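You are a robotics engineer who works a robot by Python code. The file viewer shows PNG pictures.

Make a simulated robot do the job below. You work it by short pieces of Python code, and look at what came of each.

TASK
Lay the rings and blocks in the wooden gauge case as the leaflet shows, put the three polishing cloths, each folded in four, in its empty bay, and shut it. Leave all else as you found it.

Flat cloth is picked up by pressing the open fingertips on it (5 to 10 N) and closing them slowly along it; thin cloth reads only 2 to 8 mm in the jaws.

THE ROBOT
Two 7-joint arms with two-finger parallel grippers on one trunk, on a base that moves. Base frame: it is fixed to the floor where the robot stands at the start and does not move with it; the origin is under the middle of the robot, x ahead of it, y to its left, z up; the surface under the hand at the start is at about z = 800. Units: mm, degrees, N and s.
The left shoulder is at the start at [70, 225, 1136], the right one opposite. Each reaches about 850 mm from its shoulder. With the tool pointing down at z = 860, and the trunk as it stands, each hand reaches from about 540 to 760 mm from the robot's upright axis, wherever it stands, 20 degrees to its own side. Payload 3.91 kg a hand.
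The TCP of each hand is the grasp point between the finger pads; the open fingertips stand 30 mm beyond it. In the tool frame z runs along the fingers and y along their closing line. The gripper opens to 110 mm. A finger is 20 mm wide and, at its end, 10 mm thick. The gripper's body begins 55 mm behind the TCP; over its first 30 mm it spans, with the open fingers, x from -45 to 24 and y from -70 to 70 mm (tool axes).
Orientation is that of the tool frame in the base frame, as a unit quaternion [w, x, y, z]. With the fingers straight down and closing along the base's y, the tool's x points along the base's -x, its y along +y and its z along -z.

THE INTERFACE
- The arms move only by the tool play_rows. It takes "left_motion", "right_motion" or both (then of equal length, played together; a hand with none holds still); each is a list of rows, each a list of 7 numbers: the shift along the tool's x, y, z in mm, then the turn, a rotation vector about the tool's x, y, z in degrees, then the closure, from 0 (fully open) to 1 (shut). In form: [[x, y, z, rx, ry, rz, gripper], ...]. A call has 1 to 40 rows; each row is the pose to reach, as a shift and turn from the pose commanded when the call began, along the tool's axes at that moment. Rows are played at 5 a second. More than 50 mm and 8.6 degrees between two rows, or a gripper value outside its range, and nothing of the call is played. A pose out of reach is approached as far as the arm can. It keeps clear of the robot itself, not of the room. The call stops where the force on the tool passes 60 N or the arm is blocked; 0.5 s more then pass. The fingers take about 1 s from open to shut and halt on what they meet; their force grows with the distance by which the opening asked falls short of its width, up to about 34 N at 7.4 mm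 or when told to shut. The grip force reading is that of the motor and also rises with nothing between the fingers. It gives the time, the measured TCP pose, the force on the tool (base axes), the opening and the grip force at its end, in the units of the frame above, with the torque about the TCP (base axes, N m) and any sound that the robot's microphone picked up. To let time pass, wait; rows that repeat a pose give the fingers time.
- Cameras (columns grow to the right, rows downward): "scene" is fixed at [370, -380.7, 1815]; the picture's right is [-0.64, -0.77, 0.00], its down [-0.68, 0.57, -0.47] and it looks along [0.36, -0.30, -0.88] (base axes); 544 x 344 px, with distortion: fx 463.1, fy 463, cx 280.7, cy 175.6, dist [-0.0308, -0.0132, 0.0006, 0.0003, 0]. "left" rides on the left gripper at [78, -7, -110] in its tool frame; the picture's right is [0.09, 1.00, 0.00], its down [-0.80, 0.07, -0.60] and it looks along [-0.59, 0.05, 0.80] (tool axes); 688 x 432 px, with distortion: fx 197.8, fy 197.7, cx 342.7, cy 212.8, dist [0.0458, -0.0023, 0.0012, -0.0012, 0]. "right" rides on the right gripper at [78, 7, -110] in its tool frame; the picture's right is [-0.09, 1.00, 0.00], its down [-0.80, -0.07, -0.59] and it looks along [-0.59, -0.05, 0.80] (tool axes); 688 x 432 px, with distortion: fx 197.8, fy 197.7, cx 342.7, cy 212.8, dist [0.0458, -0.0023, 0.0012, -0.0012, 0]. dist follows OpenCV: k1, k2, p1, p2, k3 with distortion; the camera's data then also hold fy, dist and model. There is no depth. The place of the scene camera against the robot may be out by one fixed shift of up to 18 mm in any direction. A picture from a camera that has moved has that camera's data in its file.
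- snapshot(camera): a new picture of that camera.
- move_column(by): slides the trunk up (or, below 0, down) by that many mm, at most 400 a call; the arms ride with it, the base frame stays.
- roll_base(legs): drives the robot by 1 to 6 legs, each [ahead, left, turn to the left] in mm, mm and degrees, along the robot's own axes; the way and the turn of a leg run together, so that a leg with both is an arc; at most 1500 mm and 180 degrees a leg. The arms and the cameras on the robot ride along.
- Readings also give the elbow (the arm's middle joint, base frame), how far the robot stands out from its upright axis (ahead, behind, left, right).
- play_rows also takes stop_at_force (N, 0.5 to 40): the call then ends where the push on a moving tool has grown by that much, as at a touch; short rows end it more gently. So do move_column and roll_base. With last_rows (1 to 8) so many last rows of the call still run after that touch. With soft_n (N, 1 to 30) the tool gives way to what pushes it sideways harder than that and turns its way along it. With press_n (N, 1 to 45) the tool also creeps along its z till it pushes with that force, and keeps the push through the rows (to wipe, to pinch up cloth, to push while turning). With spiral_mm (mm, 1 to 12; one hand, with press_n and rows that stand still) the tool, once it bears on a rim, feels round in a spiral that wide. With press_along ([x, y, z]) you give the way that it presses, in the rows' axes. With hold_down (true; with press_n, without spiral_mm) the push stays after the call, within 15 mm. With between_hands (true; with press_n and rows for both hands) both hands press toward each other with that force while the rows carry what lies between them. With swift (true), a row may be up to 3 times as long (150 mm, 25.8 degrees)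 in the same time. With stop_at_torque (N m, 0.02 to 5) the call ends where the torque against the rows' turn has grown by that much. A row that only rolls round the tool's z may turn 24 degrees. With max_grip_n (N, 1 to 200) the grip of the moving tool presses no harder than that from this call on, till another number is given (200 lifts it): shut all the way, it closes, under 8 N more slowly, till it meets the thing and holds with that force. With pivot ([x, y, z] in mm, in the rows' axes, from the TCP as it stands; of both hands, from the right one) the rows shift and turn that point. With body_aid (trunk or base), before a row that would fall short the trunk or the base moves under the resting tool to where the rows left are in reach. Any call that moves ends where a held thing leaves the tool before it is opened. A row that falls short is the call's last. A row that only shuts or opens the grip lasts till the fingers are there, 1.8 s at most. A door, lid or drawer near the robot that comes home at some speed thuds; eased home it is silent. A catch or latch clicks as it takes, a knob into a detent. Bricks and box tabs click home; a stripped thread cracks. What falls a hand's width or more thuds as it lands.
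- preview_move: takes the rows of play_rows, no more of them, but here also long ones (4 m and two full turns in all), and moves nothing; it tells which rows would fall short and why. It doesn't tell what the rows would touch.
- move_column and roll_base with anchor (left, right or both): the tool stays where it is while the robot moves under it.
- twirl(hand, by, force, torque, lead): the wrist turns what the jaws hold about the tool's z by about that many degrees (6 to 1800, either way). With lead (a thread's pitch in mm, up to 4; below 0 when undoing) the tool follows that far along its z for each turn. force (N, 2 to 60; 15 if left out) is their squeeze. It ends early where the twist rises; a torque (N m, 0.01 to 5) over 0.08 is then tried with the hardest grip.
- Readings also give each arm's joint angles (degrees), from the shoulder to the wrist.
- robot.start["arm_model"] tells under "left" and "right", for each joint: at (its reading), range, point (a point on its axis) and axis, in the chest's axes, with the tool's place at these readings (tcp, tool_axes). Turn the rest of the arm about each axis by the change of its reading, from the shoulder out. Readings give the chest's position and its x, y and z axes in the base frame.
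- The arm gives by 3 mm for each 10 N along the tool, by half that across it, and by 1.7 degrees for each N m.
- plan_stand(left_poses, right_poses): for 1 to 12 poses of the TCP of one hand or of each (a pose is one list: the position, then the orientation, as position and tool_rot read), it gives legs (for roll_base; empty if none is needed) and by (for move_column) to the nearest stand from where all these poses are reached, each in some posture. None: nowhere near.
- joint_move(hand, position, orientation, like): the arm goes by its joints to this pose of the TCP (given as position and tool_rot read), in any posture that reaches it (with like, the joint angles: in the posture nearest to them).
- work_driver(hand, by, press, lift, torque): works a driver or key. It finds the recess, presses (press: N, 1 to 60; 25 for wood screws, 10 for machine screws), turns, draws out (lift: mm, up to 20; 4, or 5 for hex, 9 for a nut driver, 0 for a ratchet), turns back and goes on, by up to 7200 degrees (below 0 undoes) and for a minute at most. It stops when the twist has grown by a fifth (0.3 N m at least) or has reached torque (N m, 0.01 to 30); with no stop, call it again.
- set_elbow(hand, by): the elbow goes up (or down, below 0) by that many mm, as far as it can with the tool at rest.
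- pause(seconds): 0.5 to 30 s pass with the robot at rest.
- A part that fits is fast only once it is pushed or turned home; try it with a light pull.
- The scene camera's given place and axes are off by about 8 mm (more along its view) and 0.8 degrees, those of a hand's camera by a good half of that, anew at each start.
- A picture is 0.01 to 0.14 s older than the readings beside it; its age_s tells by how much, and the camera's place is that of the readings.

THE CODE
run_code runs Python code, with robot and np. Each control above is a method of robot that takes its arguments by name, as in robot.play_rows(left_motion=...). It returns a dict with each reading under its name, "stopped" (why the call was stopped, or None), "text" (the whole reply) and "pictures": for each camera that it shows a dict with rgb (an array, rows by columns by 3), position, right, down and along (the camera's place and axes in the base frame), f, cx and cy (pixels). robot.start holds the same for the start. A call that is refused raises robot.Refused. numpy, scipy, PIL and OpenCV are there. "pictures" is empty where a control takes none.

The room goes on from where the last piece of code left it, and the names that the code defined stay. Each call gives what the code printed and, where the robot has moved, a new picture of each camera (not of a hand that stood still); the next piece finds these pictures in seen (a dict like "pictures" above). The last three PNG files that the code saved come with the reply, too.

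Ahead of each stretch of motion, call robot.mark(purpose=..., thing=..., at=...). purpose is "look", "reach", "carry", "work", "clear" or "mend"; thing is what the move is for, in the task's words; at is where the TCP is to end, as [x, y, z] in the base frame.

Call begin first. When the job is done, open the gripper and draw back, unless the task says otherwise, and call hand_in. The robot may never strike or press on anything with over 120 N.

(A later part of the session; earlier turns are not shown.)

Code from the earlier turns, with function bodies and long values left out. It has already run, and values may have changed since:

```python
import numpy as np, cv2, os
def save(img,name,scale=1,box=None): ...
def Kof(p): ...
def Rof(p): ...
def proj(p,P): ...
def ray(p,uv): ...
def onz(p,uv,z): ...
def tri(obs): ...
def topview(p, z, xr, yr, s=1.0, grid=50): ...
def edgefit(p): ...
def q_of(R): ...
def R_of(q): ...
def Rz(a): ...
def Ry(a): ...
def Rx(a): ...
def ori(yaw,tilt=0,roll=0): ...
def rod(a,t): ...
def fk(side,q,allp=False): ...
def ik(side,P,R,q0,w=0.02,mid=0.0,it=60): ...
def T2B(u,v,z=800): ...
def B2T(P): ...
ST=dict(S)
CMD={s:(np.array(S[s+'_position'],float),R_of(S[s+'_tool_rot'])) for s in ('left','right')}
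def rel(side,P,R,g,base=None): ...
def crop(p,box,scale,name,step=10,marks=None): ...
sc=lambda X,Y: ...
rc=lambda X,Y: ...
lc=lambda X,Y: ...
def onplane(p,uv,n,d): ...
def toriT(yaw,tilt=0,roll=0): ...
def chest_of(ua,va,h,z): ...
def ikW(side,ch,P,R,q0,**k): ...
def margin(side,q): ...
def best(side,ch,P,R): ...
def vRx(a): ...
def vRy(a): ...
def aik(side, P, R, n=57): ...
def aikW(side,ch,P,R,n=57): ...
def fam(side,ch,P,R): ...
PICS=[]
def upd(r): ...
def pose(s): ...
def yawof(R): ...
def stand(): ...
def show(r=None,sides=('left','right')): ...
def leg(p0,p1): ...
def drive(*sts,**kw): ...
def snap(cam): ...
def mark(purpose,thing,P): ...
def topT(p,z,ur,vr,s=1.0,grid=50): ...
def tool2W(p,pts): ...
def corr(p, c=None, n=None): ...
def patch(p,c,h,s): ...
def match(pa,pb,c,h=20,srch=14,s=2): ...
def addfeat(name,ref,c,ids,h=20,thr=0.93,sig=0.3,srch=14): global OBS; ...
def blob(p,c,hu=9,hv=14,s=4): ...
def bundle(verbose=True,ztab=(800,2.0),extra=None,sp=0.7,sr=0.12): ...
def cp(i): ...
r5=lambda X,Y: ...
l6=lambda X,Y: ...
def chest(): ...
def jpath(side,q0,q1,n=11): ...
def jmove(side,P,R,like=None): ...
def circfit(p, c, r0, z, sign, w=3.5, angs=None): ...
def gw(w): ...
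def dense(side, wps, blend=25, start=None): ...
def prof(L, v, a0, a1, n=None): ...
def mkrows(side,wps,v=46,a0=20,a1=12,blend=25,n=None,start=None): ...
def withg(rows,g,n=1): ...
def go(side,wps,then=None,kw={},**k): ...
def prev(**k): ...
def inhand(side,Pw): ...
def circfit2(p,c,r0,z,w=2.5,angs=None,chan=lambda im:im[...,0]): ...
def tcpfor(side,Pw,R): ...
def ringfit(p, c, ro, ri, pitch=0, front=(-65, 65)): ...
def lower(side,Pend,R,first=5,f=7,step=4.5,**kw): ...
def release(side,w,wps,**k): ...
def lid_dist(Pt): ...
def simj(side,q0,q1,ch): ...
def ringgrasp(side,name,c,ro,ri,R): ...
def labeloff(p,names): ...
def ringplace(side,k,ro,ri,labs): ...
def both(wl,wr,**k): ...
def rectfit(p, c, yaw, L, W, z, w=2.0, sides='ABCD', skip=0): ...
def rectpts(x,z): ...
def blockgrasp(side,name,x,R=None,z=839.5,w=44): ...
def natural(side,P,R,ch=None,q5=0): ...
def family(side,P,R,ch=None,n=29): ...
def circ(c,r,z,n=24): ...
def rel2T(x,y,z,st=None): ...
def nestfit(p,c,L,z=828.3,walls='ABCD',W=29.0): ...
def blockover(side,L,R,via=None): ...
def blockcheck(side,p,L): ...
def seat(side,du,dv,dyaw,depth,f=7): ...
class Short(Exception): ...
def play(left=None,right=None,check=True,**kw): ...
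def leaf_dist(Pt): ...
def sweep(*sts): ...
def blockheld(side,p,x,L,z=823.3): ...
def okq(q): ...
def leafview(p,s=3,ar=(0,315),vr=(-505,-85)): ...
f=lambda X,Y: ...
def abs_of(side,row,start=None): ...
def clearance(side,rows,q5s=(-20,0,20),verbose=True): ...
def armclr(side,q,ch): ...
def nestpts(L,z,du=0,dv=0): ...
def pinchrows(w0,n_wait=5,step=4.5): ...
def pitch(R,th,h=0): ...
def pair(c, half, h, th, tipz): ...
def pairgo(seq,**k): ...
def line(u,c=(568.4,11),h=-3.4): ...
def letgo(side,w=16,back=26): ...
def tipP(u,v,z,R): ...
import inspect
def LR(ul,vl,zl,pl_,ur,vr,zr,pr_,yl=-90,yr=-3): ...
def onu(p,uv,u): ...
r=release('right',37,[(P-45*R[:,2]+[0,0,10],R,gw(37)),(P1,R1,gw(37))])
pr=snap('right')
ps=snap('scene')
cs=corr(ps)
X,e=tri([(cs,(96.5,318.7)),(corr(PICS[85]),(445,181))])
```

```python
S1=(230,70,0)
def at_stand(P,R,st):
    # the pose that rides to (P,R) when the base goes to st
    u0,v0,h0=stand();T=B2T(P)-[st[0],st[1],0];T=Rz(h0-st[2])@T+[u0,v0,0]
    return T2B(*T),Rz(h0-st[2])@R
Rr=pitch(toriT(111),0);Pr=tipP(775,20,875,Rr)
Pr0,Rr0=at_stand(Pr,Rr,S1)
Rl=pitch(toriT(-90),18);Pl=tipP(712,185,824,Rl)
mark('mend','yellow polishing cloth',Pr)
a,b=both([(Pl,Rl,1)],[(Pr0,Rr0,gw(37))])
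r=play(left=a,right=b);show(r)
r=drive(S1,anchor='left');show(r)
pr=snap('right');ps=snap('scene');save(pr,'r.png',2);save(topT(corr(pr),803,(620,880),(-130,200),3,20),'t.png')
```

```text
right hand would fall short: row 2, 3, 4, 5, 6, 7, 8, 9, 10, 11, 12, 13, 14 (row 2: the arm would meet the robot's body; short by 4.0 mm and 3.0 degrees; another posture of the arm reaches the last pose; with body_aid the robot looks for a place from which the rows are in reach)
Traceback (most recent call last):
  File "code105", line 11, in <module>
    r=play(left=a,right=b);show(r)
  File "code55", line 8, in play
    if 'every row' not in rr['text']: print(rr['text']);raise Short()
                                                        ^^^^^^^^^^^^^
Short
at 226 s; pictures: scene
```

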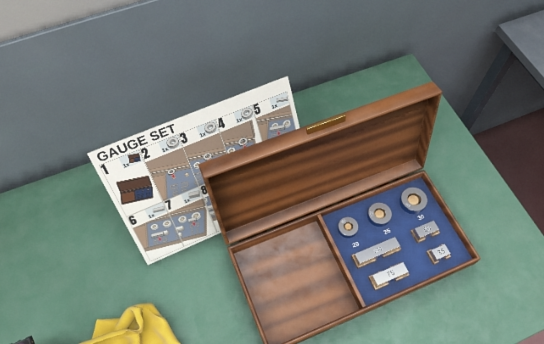

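```python
print(B2T(Pr0),ST['right_elbow'] if 'right_elbow' in ST else [k for k in ST if 'elbow' in k])
P,R=CMD['right']
for via in [(560,-70,925,28,8),(580,-60,920,28,0),(570,-100,915,50,0)]:
    Rv=pitch(toriT(via[3]),via[4]);rows=mkrows('right',[(T2B(*via[:3]),Rv,gw(37)),(Pr0,Rr0,gw(37))]);print(via,len(rows));prev(right=rows)
Q,m=aikW('right',chest(),Pr0,Rr0,85)
for q,mm in list(zip(Q,m))[::3]: print(np.round(q),round(mm))
```

```text
[642.8 -34.9 905. ] [161.0, -278.0, 1045.0]
(560, -70, 925, 28, 8) 15
right hand would fall short: row 3, 4, 5, 6, 7, 8, 9, 10, 11, 12, 13, 14, 15 (row 3: the arm would meet the robot's body; short by 16.0 mm and 7.0 degrees; another posture of the arm reaches the last pose; with body_aid the robot looks for a place from which the rows are in reach)
(580, -60, 920, 28, 0) 15
right hand would fall short: row 2, 3, 4, 5, 6, 7, 8, 9, 10, 11, 12, 13, 14, 15 (row 2: the arm would meet the robot's body; short by 39.0 mm and 4.0 degrees; another posture of the arm reaches the last pose; with body_aid the robot looks for a place from which the rows are in reach)
(570, -100, 915, 50, 0) 14
right hand would fall short: row 2, 3, 4, 5, 6, 7, 8, 9, 10, 11, 12, 13, 14 (row 2: the arm would meet the robot's body; short by 29.0 mm and 6.0 degrees; another posture of the arm reaches the last pose; with body_aid the robot looks for a place from which the rows are in reach)
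[ 39.  -6. -13.  50. -84. -86. -14.] 0
[ 36.  -8.  -8.  54. -78. -91. -22.] 6
[ 34.  -9.  -6.  57. -72. -94. -29.] 12
[ 32.  -9.  -6.  59. -66. -95. -35.] 14
[ 30.  -9.  -6.  62. -60. -95. -41.] 14
[ 29.  -9.  -7.  64. -54. -96. -46.] 14
[ 28.  -9.  -8.  66. -48. -96. -52.] 14
[ 27.  -9.  -9.  67. -42. -96. -57.] 14
[ 26.  -9. -10.  68. -36. -96. -62.] 14
[ 25.  -9. -12.  69. -30. -96. -67.] 14
[ 24.  -9. -13.  70. -24. -96. -72.] 14
[ 24.  -9. -14.  71. -18. -96. -77.] 14
[ 24.  -8. -16.  72. -12. -96. -81.] 15
[ 23.  -8. -17.  72.  -6. -96. -86.] 15
[ 23.  -8. -18.  72.   0. -96. -91.] 15
[ 23.  -8. -20.  72.   6. -96. -96.] 15
[  24.   -8.  -21.   72.   12.  -96. -100.] 15
[  24.   -8.  -22.   71.   18.  -96. -105.] 15
[  25.   -8.  -24.   70.   24.  -96. -110.] 15
[  25.   -8.  -25.   69.   30.  -96. -115.] 15
[  26.   -9.  -26.   68.   36.  -96. -120.] 14
[  27.   -9.  -27.   67.   42.  -96. -125.] 14
[  28.  -10.  -27.   66.   48.  -96. -130.] 13
[  29.  -10.  -28.   64.   54.  -96. -136.] 13
[  30.  -11.  -28.   62.   60.  -95. -141.] 12
[  31.  -12.  -28.   59.   66.  -95. -147.] 11
[  32.  -14.  -27.   57.   72.  -94. -153.] 9
[  34.  -16.  -25.   54.   78.  -91. -160.] 6
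[  36.  -19.  -19.   50.   84.  -86. -168.] 0
[ 65.   9. -78.  53. -80. -24.  18.] 4
[ 73.   9. -95.  56. -74. -10.  25.] 10
[  79.    8. -108.   58.  -68.    0.   31.] 16
[  84.    6. -118.   61.  -62.    8.   37.] 22
[  88.    4. -126.   63.  -56.   14.   43.] 21
[  92.    2. -133.   65.  -50.   18.   48.] 14
[  95.   -0. -140.   67.  -44.   22.   53.] 7
[  97.   -3. -145.   68.  -38.   25.   58.] 2
at 226 s; pictures: scene
```

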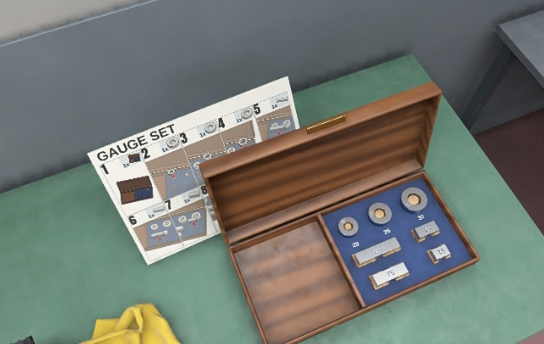

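```python
for S1 in [(240,120,5),(250,120,10),(260,130,8)]:
    Pr0,Rr0=at_stand(Pr,Rr,S1);ch=chest_of(*S1,1339)
    R=pitch(toriT(111),-2,21);P=tipP(772,42,801,R)
    print(S1,B2T(Pr0),np.round(natural('right',P,R,ch)),np.round(natural('left',Pl,Rl,ch)))
    a,b=both([(Pl,Rl,1)],[(Pr0,Rr0,gw(37))]);prev(left=a,right=b)
    Q,m=aikW('left',ch,Pl,Rl,43);print([np.round(q).astype(int).tolist() for q in Q if q[2]<-70][:8])
```

```text
(240, 120, 5) [ 629.9 -132.5  905. ] [ 19.  -4. -12.  67.   0. -89. -94.] [  8.   7. -39.  89.   0. -76. -56.]
right hand would fall short: row 1, 2, 3, 4, 5, 6, 7, 8, 9, 10, 11, 12, 13 (row 1: the arm would meet the robot's body; short by 4.0 mm and 2.0 degrees; another posture of the arm reaches the last pose; with body_aid the robot looks for a place from which the rows are in reach)
[[64, 18, -101, 83, -56, -37, 53], [73, 14, -114, 84, -52, -30, 61], [79, 11, -123, 85, -48, -24, 68], [84, 6, -130, 86, -44, -20, 74], [88, 2, -137, 86, -40, -17, 80], [92, -2, -142, 87, -36, -14, 85]]
(250, 120, 10) [ 608.8 -177.8  905. ] [ 13.  -2.  -7.  75.   0. -90. -94.] [ 10.   4. -43.  87.   0. -76. -56.]
right hand would fall short: row 1, 2, 3, 4, 5, 6, 7, 8, 9, 10, 11, 12 (row 1: the arm would meet the robot's body; short by 6.0 mm and 3.0 degrees; another posture of the arm reaches the last pose; with body_aid the robot looks for a place from which the rows are in reach)
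[[65, 12, -103, 81, -56, -36, 51], [73, 9, -114, 82, -52, -29, 60], [79, 5, -123, 82, -48, -23, 67], [84, 1, -131, 83, -44, -19, 73], [88, -3, -137, 84, -40, -15, 79], [91, -7, -142, 84, -36, -12, 84]]
(260, 130, 8) [ 603.2 -169.1  905. ] [ 12.  -2.  -9.  77.   0. -90. -94.] [  9.   7. -44.  90.   0. -77. -53.]
right hand would fall short: row 1, 2, 3, 4, 5, 6, 7, 8, 9, 10, 11, 12, 13 (row 1: the arm would meet the robot's body; short by 5.0 mm and 2.0 degrees; another posture of the arm reaches the last pose; with body_aid the robot looks for a place from which the rows are in reach)
[[42, 16, -74, 83, -60, -56, 31], [52, 16, -87, 83, -60, -48, 43], [67, 13, -106, 84, -56, -36, 57], [75, 9, -117, 85, -52, -29, 65], [80, 5, -125, 85, -48, -24, 72], [85, 1, -132, 86, -44, -20, 78], [89, -3, -138, 87, -40, -16, 83], [92, -8, -143, 87, -36, -14, 88]]
at 226 s; pictures: scene
```

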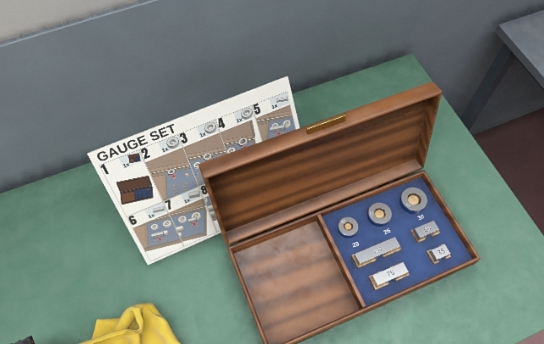

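```python
S1=(240,120,5);Pr0,Rr0=at_stand(Pr,Rr,S1)
P,R=CMD['right']
for via in [(590,-60,930),(560,-90,930),(600,-30,935)]:
    rows=mkrows('right',[(T2B(*via),R,gw(37)),(Pr0,Rr0,gw(37))]);print(via,len(rows));prev(right=rows)
```

```text
(590, -60, 930) 15
right hand would fall short: row 3, 4, 5, 6, 7, 8, 9, 10, 11, 12, 13, 14, 15 (row 3: the arm would meet the robot's body; short by 26.0 mm and 5.0 degrees; another posture of the arm reaches the last pose; with body_aid the robot looks for a place from which the rows are in reach)
(560, -90, 930) 15
right hand would fall short: row 3, 4, 5, 6, 7, 8, 9, 10, 11, 12, 13, 14, 15 (row 3: the arm would meet the robot's body; short by 35.0 mm and 3.0 degrees; another posture of the arm reaches the last pose; with body_aid the robot looks for a place from which the rows are in reach)
(600, -30, 935) 14
right hand would fall short: row 3, 4, 5, 6, 7, 8, 9, 10, 11, 12, 13, 14 (row 3: the arm would meet the robot's body; short by 17.0 mm and 8.0 degrees; another posture of the arm reaches the last pose; with body_aid the robot looks for a place from which the rows are in reach)
at 226 s; pictures: scene
```

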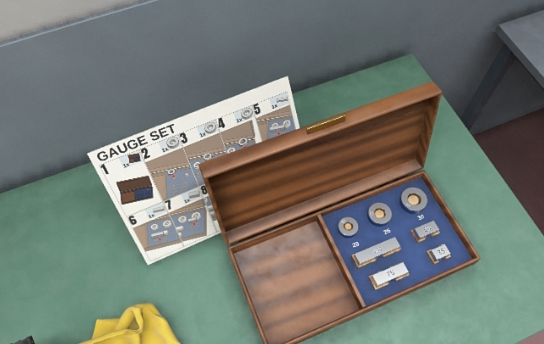

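```python
for pv in (15,20,28):
    w=[(T2B(585,-50,930),pitch(toriT(28),pv),gw(37)),(T2B(615,-110,915),pitch(toriT(80),pv),gw(37)),(Pr0,Rr0,gw(37))]
    rows=mkrows('right',w);print(pv,len(rows));prev(right=rows)
```

```text
15 15
every row is in reach
20 15
every row is in reach
28 17
every row is in reach
at 226 s; pictures: scene
```

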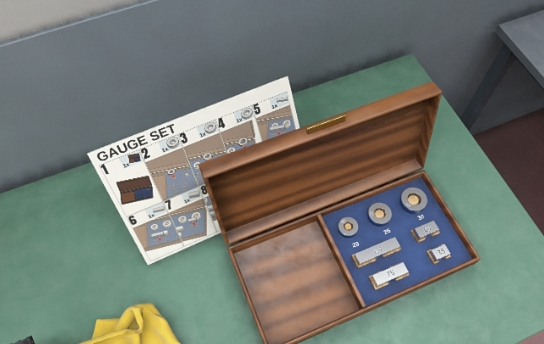

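```python
w=[(T2B(585,-50,930),pitch(toriT(28),15),gw(37)),(T2B(615,-110,915),pitch(toriT(80),15),gw(37)),(Pr0,Rr0,gw(37))]
mark('mend','yellow polishing cloth',Pr)
a,b=both([(Pl,Rl,1)],w)
r=play(left=a,right=b)
r=drive(S1,anchor='left');show(r)
pr=snap('right');ps=snap('scene');save(pr,'r.png',2);save(topT(corr(pr),803,(620,880),(-130,200),3,20),'t.png')
```

```text
t 235.4 stopped None stand [236.3 114.1   4.9] chest z 1338.9
  left T [698.7 180.6 853.6] yaw -90.2 z [0.308, 0.002, -0.951] w 2.1 gf 33.0 F [-0.4  0.2 -0.6] q [76, 14, -117, 87, -51, -29, 65]
  right T [770.1  14.4 904.3] yaw 110.4 z [-0.004, 0.006, -1.0] w 36.9 gf 0.0 F [-0.2  2.4  1.3] q [17, -7, 3, 81, -42, -101, -65]
at 235 s; pictures: scene, right, left, r.png, t.png
```

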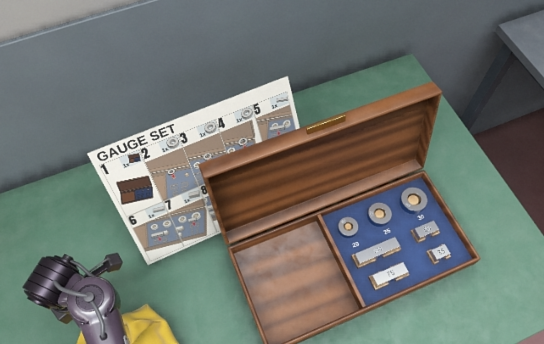

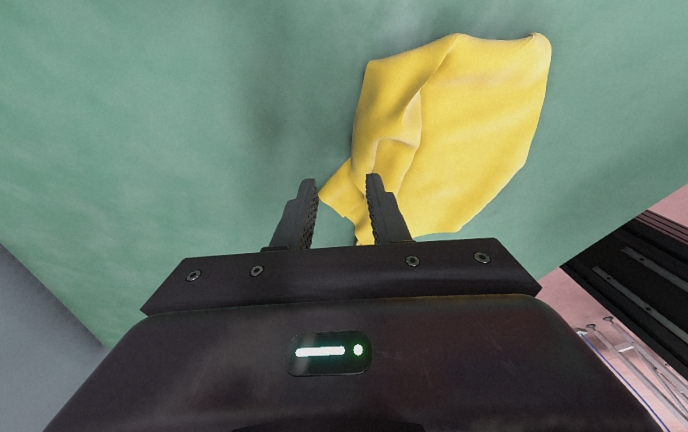

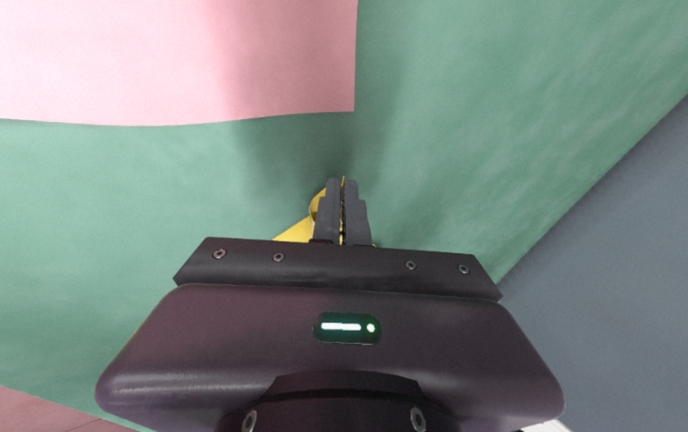

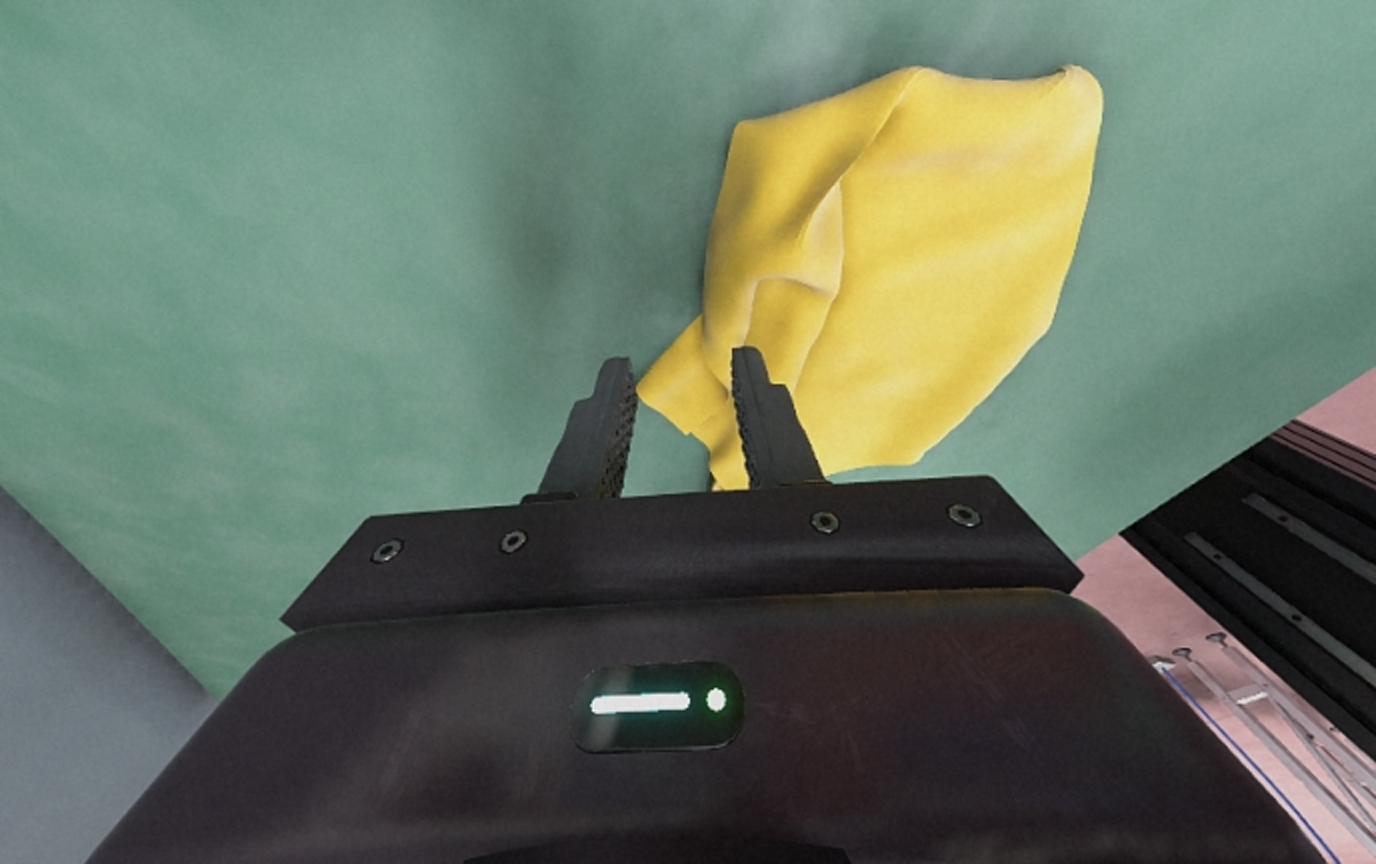

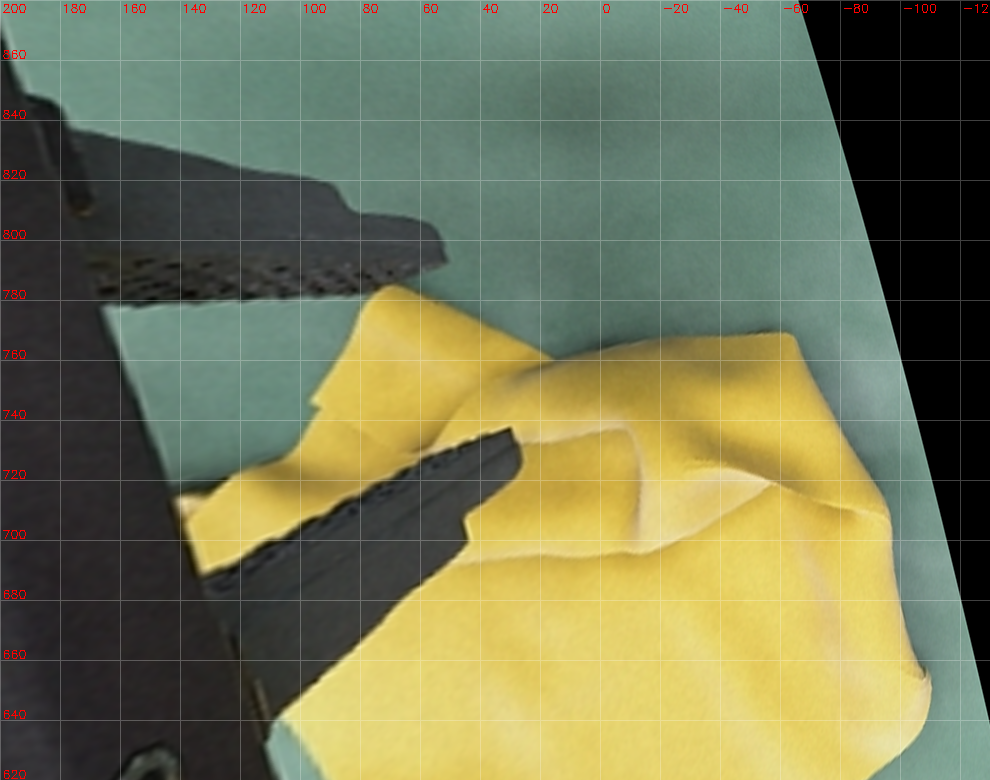

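```python
crop(pr,(305,130,425,255),8,'a.png')
cr=corr(pr)
for uv in [(318,195),(351,157),(343,217),(355,225),(364,197)]: print(uv,np.round(B2T(onz(cr,uv,801))),np.round(B2T(onz(cr,uv,815))))
```

```text
(318, 195) [784.  73. 801.] [784.  64. 815.]
(351, 157) [759.  17. 801.] [761.  12. 815.]
(343, 217) [745.  98. 801.] [748.  87. 815.]
(355, 225) [726. 107. 801.] [730.  96. 815.]
(364, 197) [729.  61. 801.] [733.  53. 815.]
at 235 s; pictures: a.png
```

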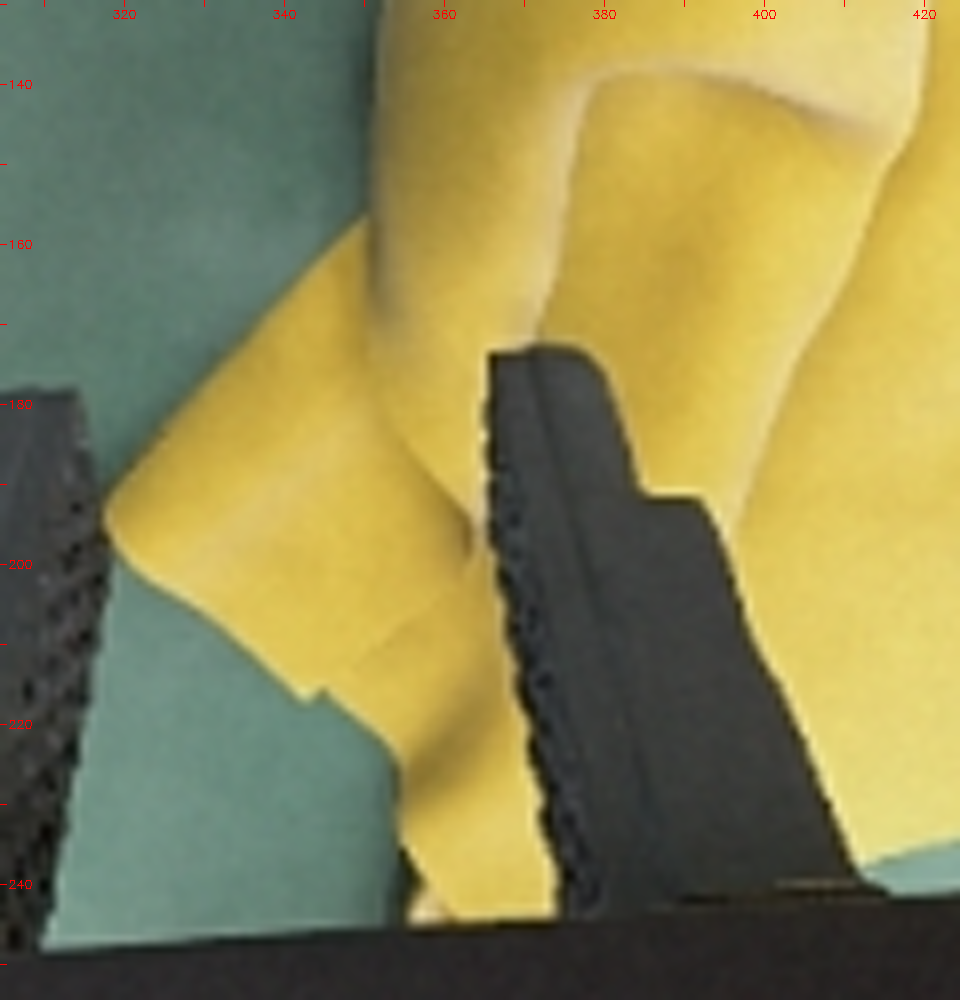

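```python
def side(az,th,roll=180): return pitch(toriT(roll+az),th,az)
Rl=pitch(toriT(-90),75);Pl=tipP(812,185,1215,Rl)
wl=[(tipP(730,185,950,pitch(toriT(-90),35)),pitch(toriT(-90),35),1),(Pl,Rl,1)]
for az,th,roll,T in [(45,75,180,(650,0,1060)),(45,80,90,(650,0,1000)),(40,70,180,(640,20,1080))]:
    Rr=side(az,th,roll);Pr=T2B(*T)
    wr=[(T2B(730,-30,960),pitch(toriT(125),25,20),gw(60)),(Pr,Rr,gw(60))]
    a,b=both(wl,wr);print(az,th,roll,len(a));prev(left=a,right=b)
    Q,m=aikW('right',chest(),Pr,Rr,29);print([np.round(q).astype(int).tolist() for q in Q[::3]])
```

```text
45 75 180 19
every row is in reach
[[-19, -18, 36, 129, -84, -19, -167], [-28, -2, 25, 131, -66, -12, -163], [-35, 15, 16, 132, -48, -7, -158], [-39, 32, 9, 133, -30, -3, -152], [-41, 49, 2, 134, -12, -1, -145], [-39, 67, -8, 134, 6, -1, -138], [-9, 83, -46, 133, 24, -2, -132]]
45 80 90 14
every row is in reach
[[-18, -22, 40, 115, -84, -14, -94], [-28, -7, 25, 117, -66, -4, -89], [-34, 9, 14, 119, -48, 3, -82], [-37, 25, 5, 120, -30, 8, -74], [-37, 41, -6, 121, -12, 11, -66], [-32, 56, -19, 121, 6, 11, -58], [-14, 69, -45, 121, 24, 9, -50], [36, 74, -103, 120, 42, 5, -42], [157, 115, 146, 121, 18, 10, -53]]
40 70 180 19
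every row is in reach
[[-28, -17, 25, 139, -72, -28, -164], [-34, 1, 16, 140, -54, -23, -160], [-38, 20, 9, 141, -36, -19, -154], [-40, 40, 2, 141, -18, -17, -147], [-39, 59, -7, 141, 0, -16, -141], [-23, 78, -29, 141, 18, -17, -135]]
at 235 s; pictures: scene
```

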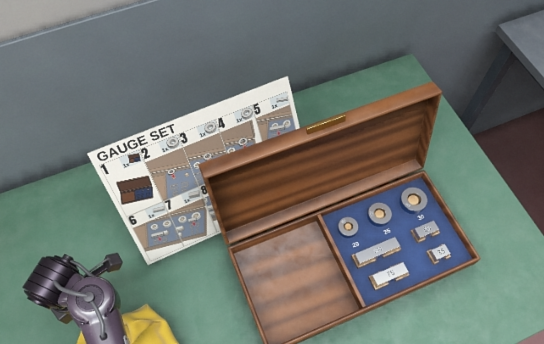

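```python
Rr=side(45,80,90);Pr=T2B(675,35,1000)
wr=[(T2B(730,-20,960),pitch(toriT(125),25,20),gw(50)),(Pr,Rr,gw(50))]
mark('mend','yellow polishing cloth',Pl)
a,b=both(wl,wr,v=40)
r=play(left=a,right=b);show(r)
pl=snap('left');pr=snap('right');save(np.rot90(pr['rgb'],-1).copy(),'r.png',2)
```

```text
t 238.8 stopped None stand [236.2 114.    4.9] chest z 1338.7
  | left joints allow a turn about the tool's z of: [180.0, -290.0]
  | right joints allow a turn about the tool's z of: [10.0, -110.0]
  left T [ 783.4  185.7 1222.6] yaw -90.0 z [0.966, -0.003, -0.258] w 2.1 gf 34.0 F [-2.   2.2 -0.7] q [106, 21, -104, 118, -76, -66, 91]
  right T [674.2  34.7 999.5] yaw 135.2 z [0.7, 0.693, -0.176] w 49.8 gf 0.1 F [0.3 1.9 0.9] q [-26, -8, 18, 116, -60, -8, -91]
at 240 s; pictures: scene, right, left, r.png
```

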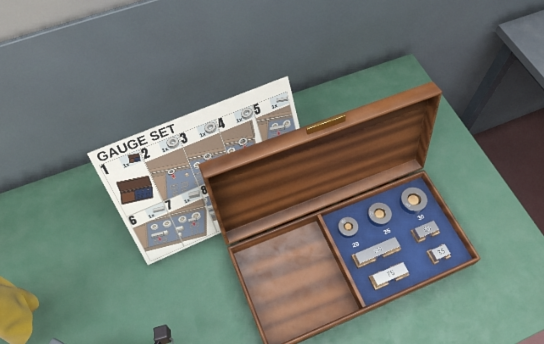

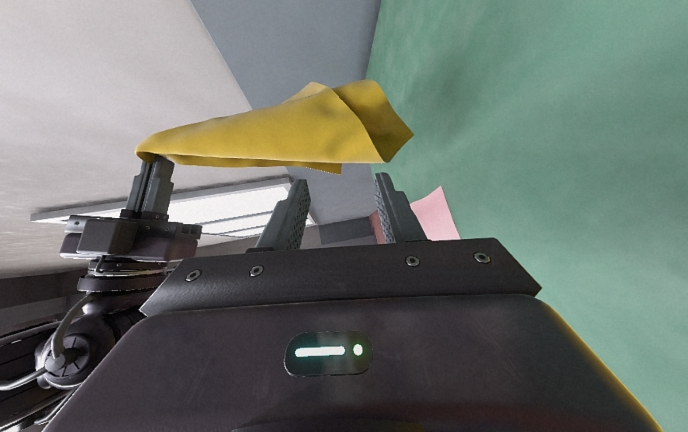

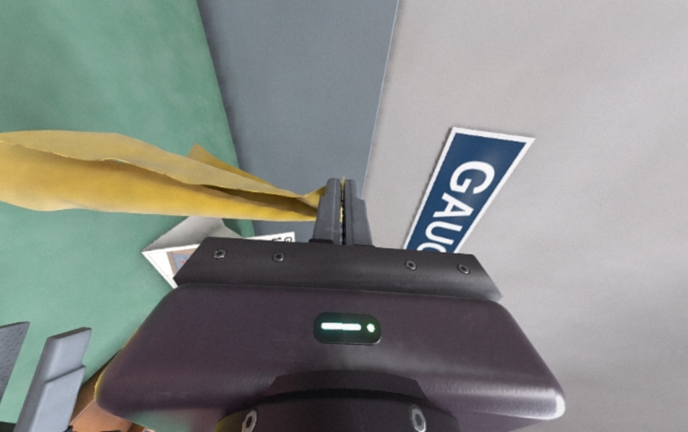

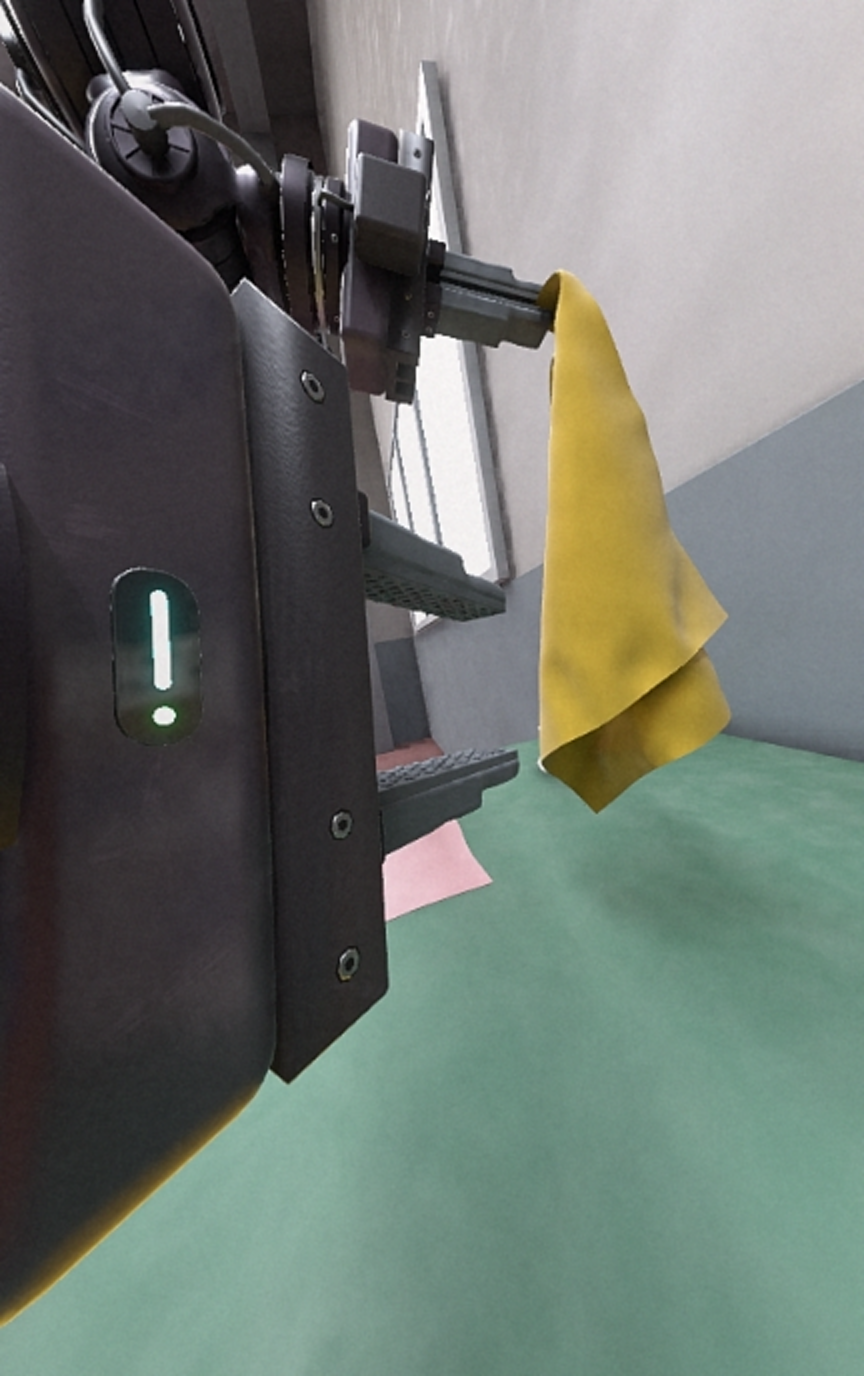

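```python
pl=snap('left');pr=snap('right');ps=snap('scene')
crop(pr,(120,50,440,200),4,'a.png');crop(pl,(0,100,380,260),3.4,'b.png');crop(ps,(0,240,140,344),6,'c.png')
```

```text
at 243 s; pictures: a.png, b.png, c.png
```

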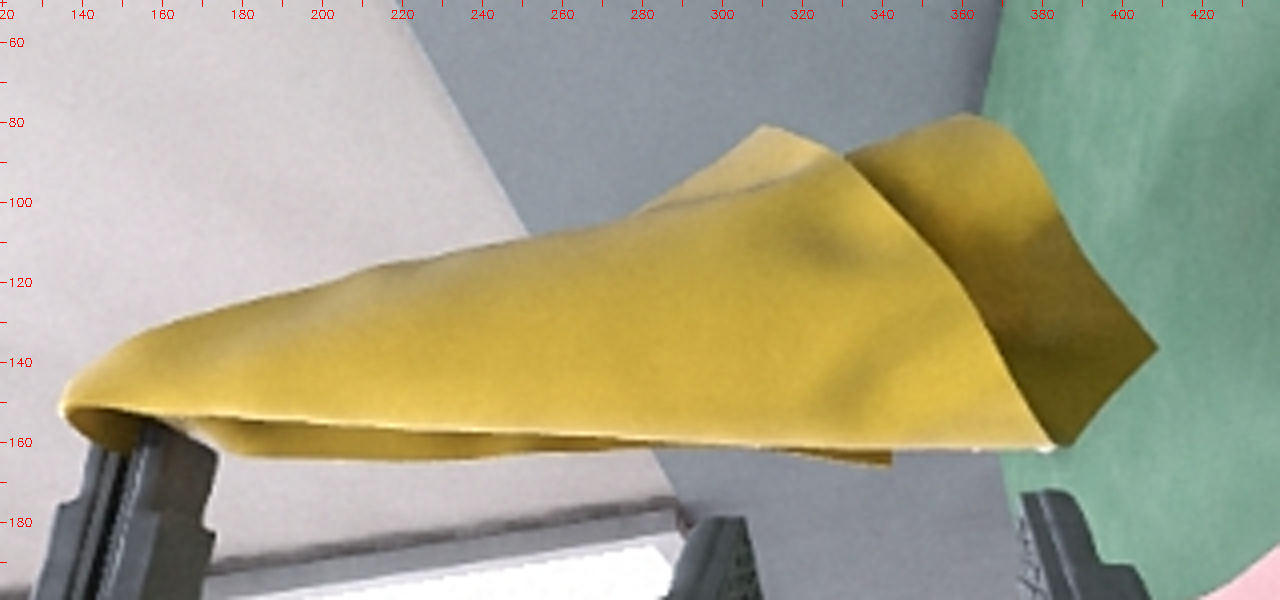

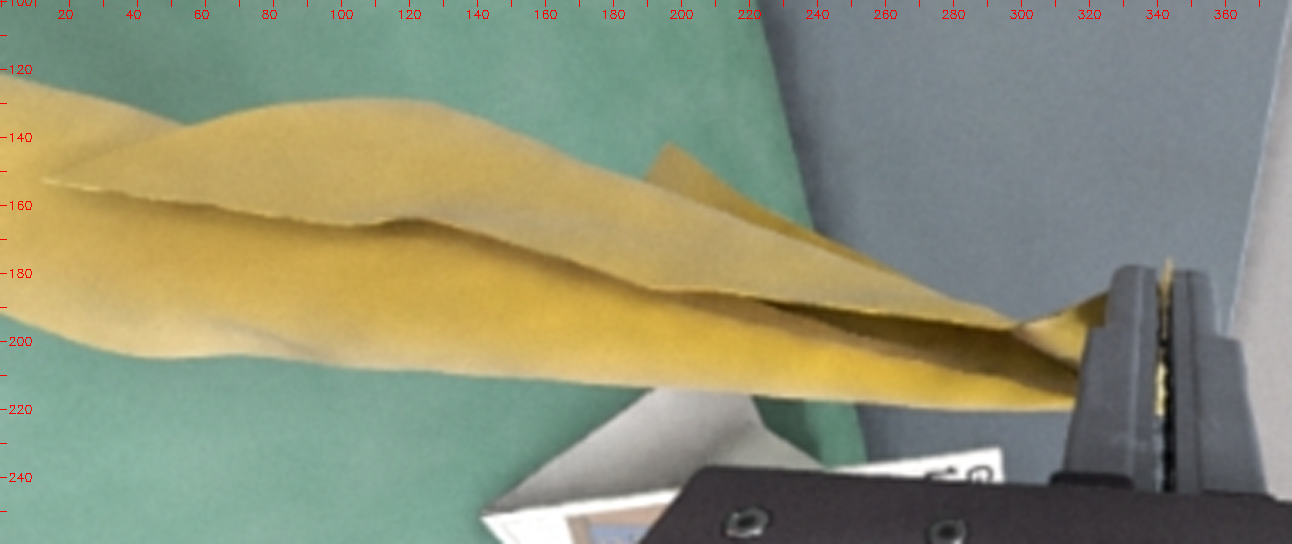

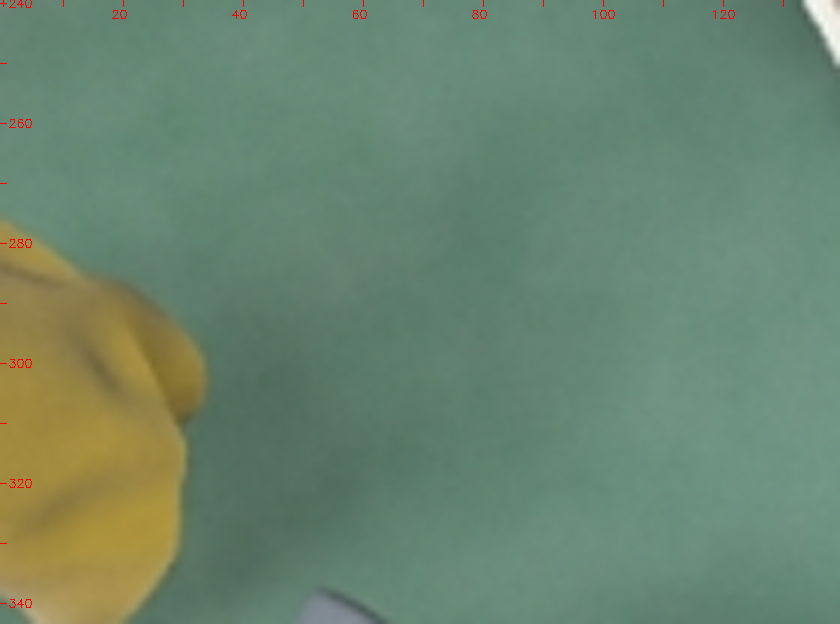

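```python
pl=snap('left');pr=snap('right');cl=corr(pl);cr=corr(pr)
crop(pr,(280,60,420,180),6,'a.png');crop(pl,(0,100,230,220),5.4,'b.png')
for n,a,b in [('A',(197,142),(311,80.5)),('B',(12,152),(342,165.5))]:
    X,e=tri([(cl,a),(cr,b)]);print(n,B2T(X),e,np.linalg.norm(X-T2B(812,185,1215)))
print(B2T(cl['position']),B2T(cr['position']))
```

```text
A [890.  162.4 996.2] [2.1, 2.1] 233.3925753498674
B [765.  182.6 972.6] [0.7, 0.7] 246.8947546926762
[ 674.6  267.8 1245.3] [ 652.2  -90.6 1011.2]
at 243 s; pictures: a.png, b.png
```

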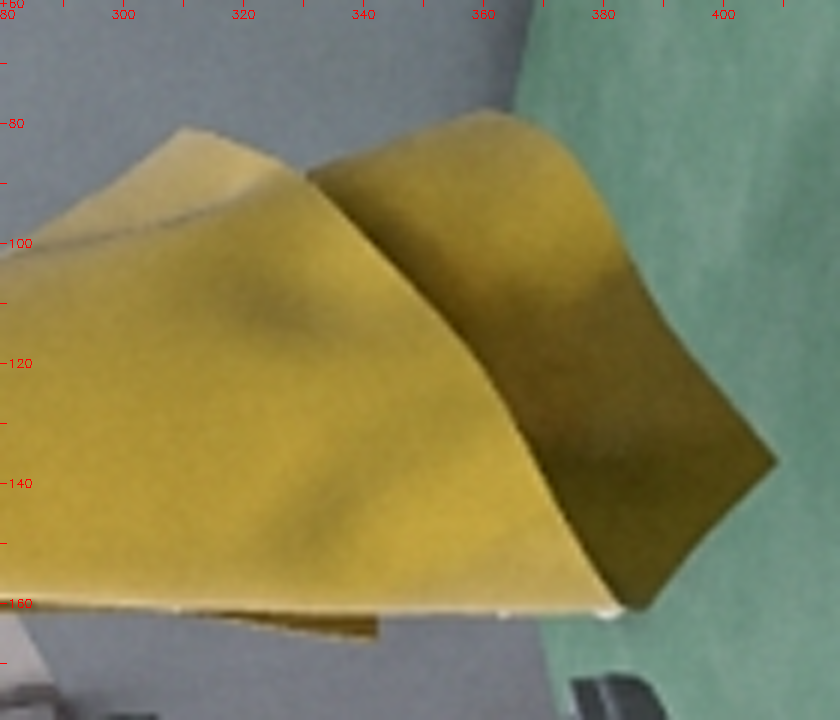

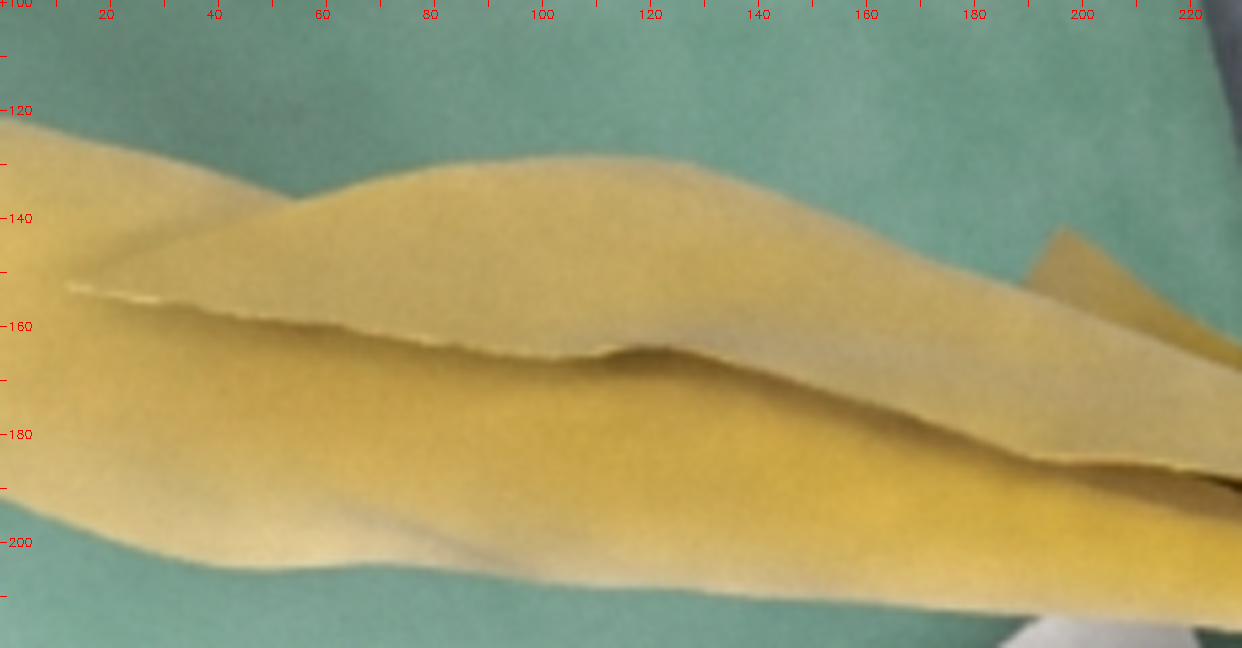

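```python
Lc={'ridge':[(0,192),(20,199),(45,204.5),(70,203.5),(100,207),(150,210),(200,214),(260,218)],
    'edge':[(12,152),(40,158),(60,160),(80,163.5),(100,166),(120,163.5),(150,172),(190,184)],
    'flaptop':[(12,152),(30,144),(55,136),(80,130),(110,128),(130,131),(160,143),(190,152)]}
Rc={'ridge':[(383,162),(342,161),(300,160),(260,158),(200,154)],'edge':[(342,165.5),(320,163),(300,161),(260,162),(220,164.5),(180,163)]}
def plane_hit(p,uv,q,uvs):
    # ray of p against the sheet of rays of q
    o=p['position'];d=ray(p,uv)[0];best=None
    D=ray(q,np.array(uvs,float))
    for a,b in zip(D[:-1],D[1:]):
        n=np.cross(a,b);t=(q['position']-o)@n/(d@n);X=o+t*d;w=X-q['position'];w/=np.linalg.norm(w)
        s=max(0,-np.cross(a,w)@n/np.linalg.norm(n))+max(0,-np.cross(w,b)@n/np.linalg.norm(n))
        if best is None or s<best[0]: best=(s,X)
    return best[1]
for k in ('ridge','edge'):
    print(k,[np.round(B2T(plane_hit(cl,uv,cr,Rc[k]))).astype(int).tolist() for uv in Lc[k]])
for z in (940,960,975,990,1010): print(z,'flaptop',[np.round(B2T(onz(cl,uv,z))[:2]).astype(int).tolist() for uv in Lc['flaptop'][:6]],'ridge',[np.round(B2T(onz(cl,uv,z))[:2]).astype(int).tolist() for uv in Lc['ridge'][:5]])
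```

```text
ridge [[752, 149, 951], [753, 146, 964], [755, 144, 982], [760, 147, 1000], [764, 146, 1023], [773, 148, 1060], [781, 149, 1100], [793, 150, 1149]]
edge [[765, 183, 974], [768, 181, 990], [772, 180, 1002], [775, 179, 1014], [778, 179, 1027], [782, 182, 1042], [784, 180, 1065], [785, 176, 1097]]
940 flaptop [[777, 172], [788, 176], [805, 179], [823, 180], [846, 178], [862, 171]] ridge [[755, 145], [760, 135], [768, 124], [781, 117], [797, 101]]
960 flaptop [[770, 178], [781, 182], [796, 184], [813, 186], [835, 183], [850, 177]] ridge [[750, 153], [754, 144], [762, 133], [774, 127], [789, 112]]
975 flaptop [[765, 183], [775, 186], [790, 189], [806, 190], [826, 188], [841, 182]] ridge [[746, 159], [750, 150], [757, 140], [769, 134], [783, 121]]
990 flaptop [[760, 188], [770, 191], [783, 193], [799, 195], [818, 192], [831, 187]] ridge [[742, 165], [746, 157], [753, 147], [764, 141], [777, 129]]
1010 flaptop [[753, 194], [762, 197], [775, 199], [789, 200], [807, 198], [819, 193]] ridge [[737, 173], [740, 166], [747, 157], [757, 151], [769, 140]]
at 243 s; pictures: none, as the robot has not moved
```

```python
RB=side(14,80,0);tipB=T2B(790,193,984);PB=tipB-30*RB[:,2];PB0=PB-62*RB[:,2]
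mark('mend','yellow polishing cloth',PB)
rows=mkrows('right',[(T2B(670,110,1000),side(28,80,40),gw(45)),(PB0,RB,gw(40))]);print(len(rows))
r=play(right=rows);show(r)
pl=snap('left');pr=snap('right');save(pr,'r.png',2);save(pl,'l.png',2)
```

```text
15
t 249.2 stopped None stand [236.2 114.    4.9] chest z 1338.6
  | right joints allow a turn about the tool's z of: [0.0, -190.0]
  left T [ 784.   185.9 1222.7] yaw -90.0 z [0.966, -0.003, -0.258] w 2.1 gf 33.5 F [-3.1  3.2  0.1] q [106, 21, -104, 117, -76, -66, 91]
  right T [ 702.2  172.3 1000.7] yaw 14.5 z [0.954, 0.246, -0.172] w 40.8 gf 0.1 F [-0.2  0.5  0.2] q [-24, -6, -35, 107, 23, -3, -18]
at 250 s; pictures: scene, right, r.png, l.png
```

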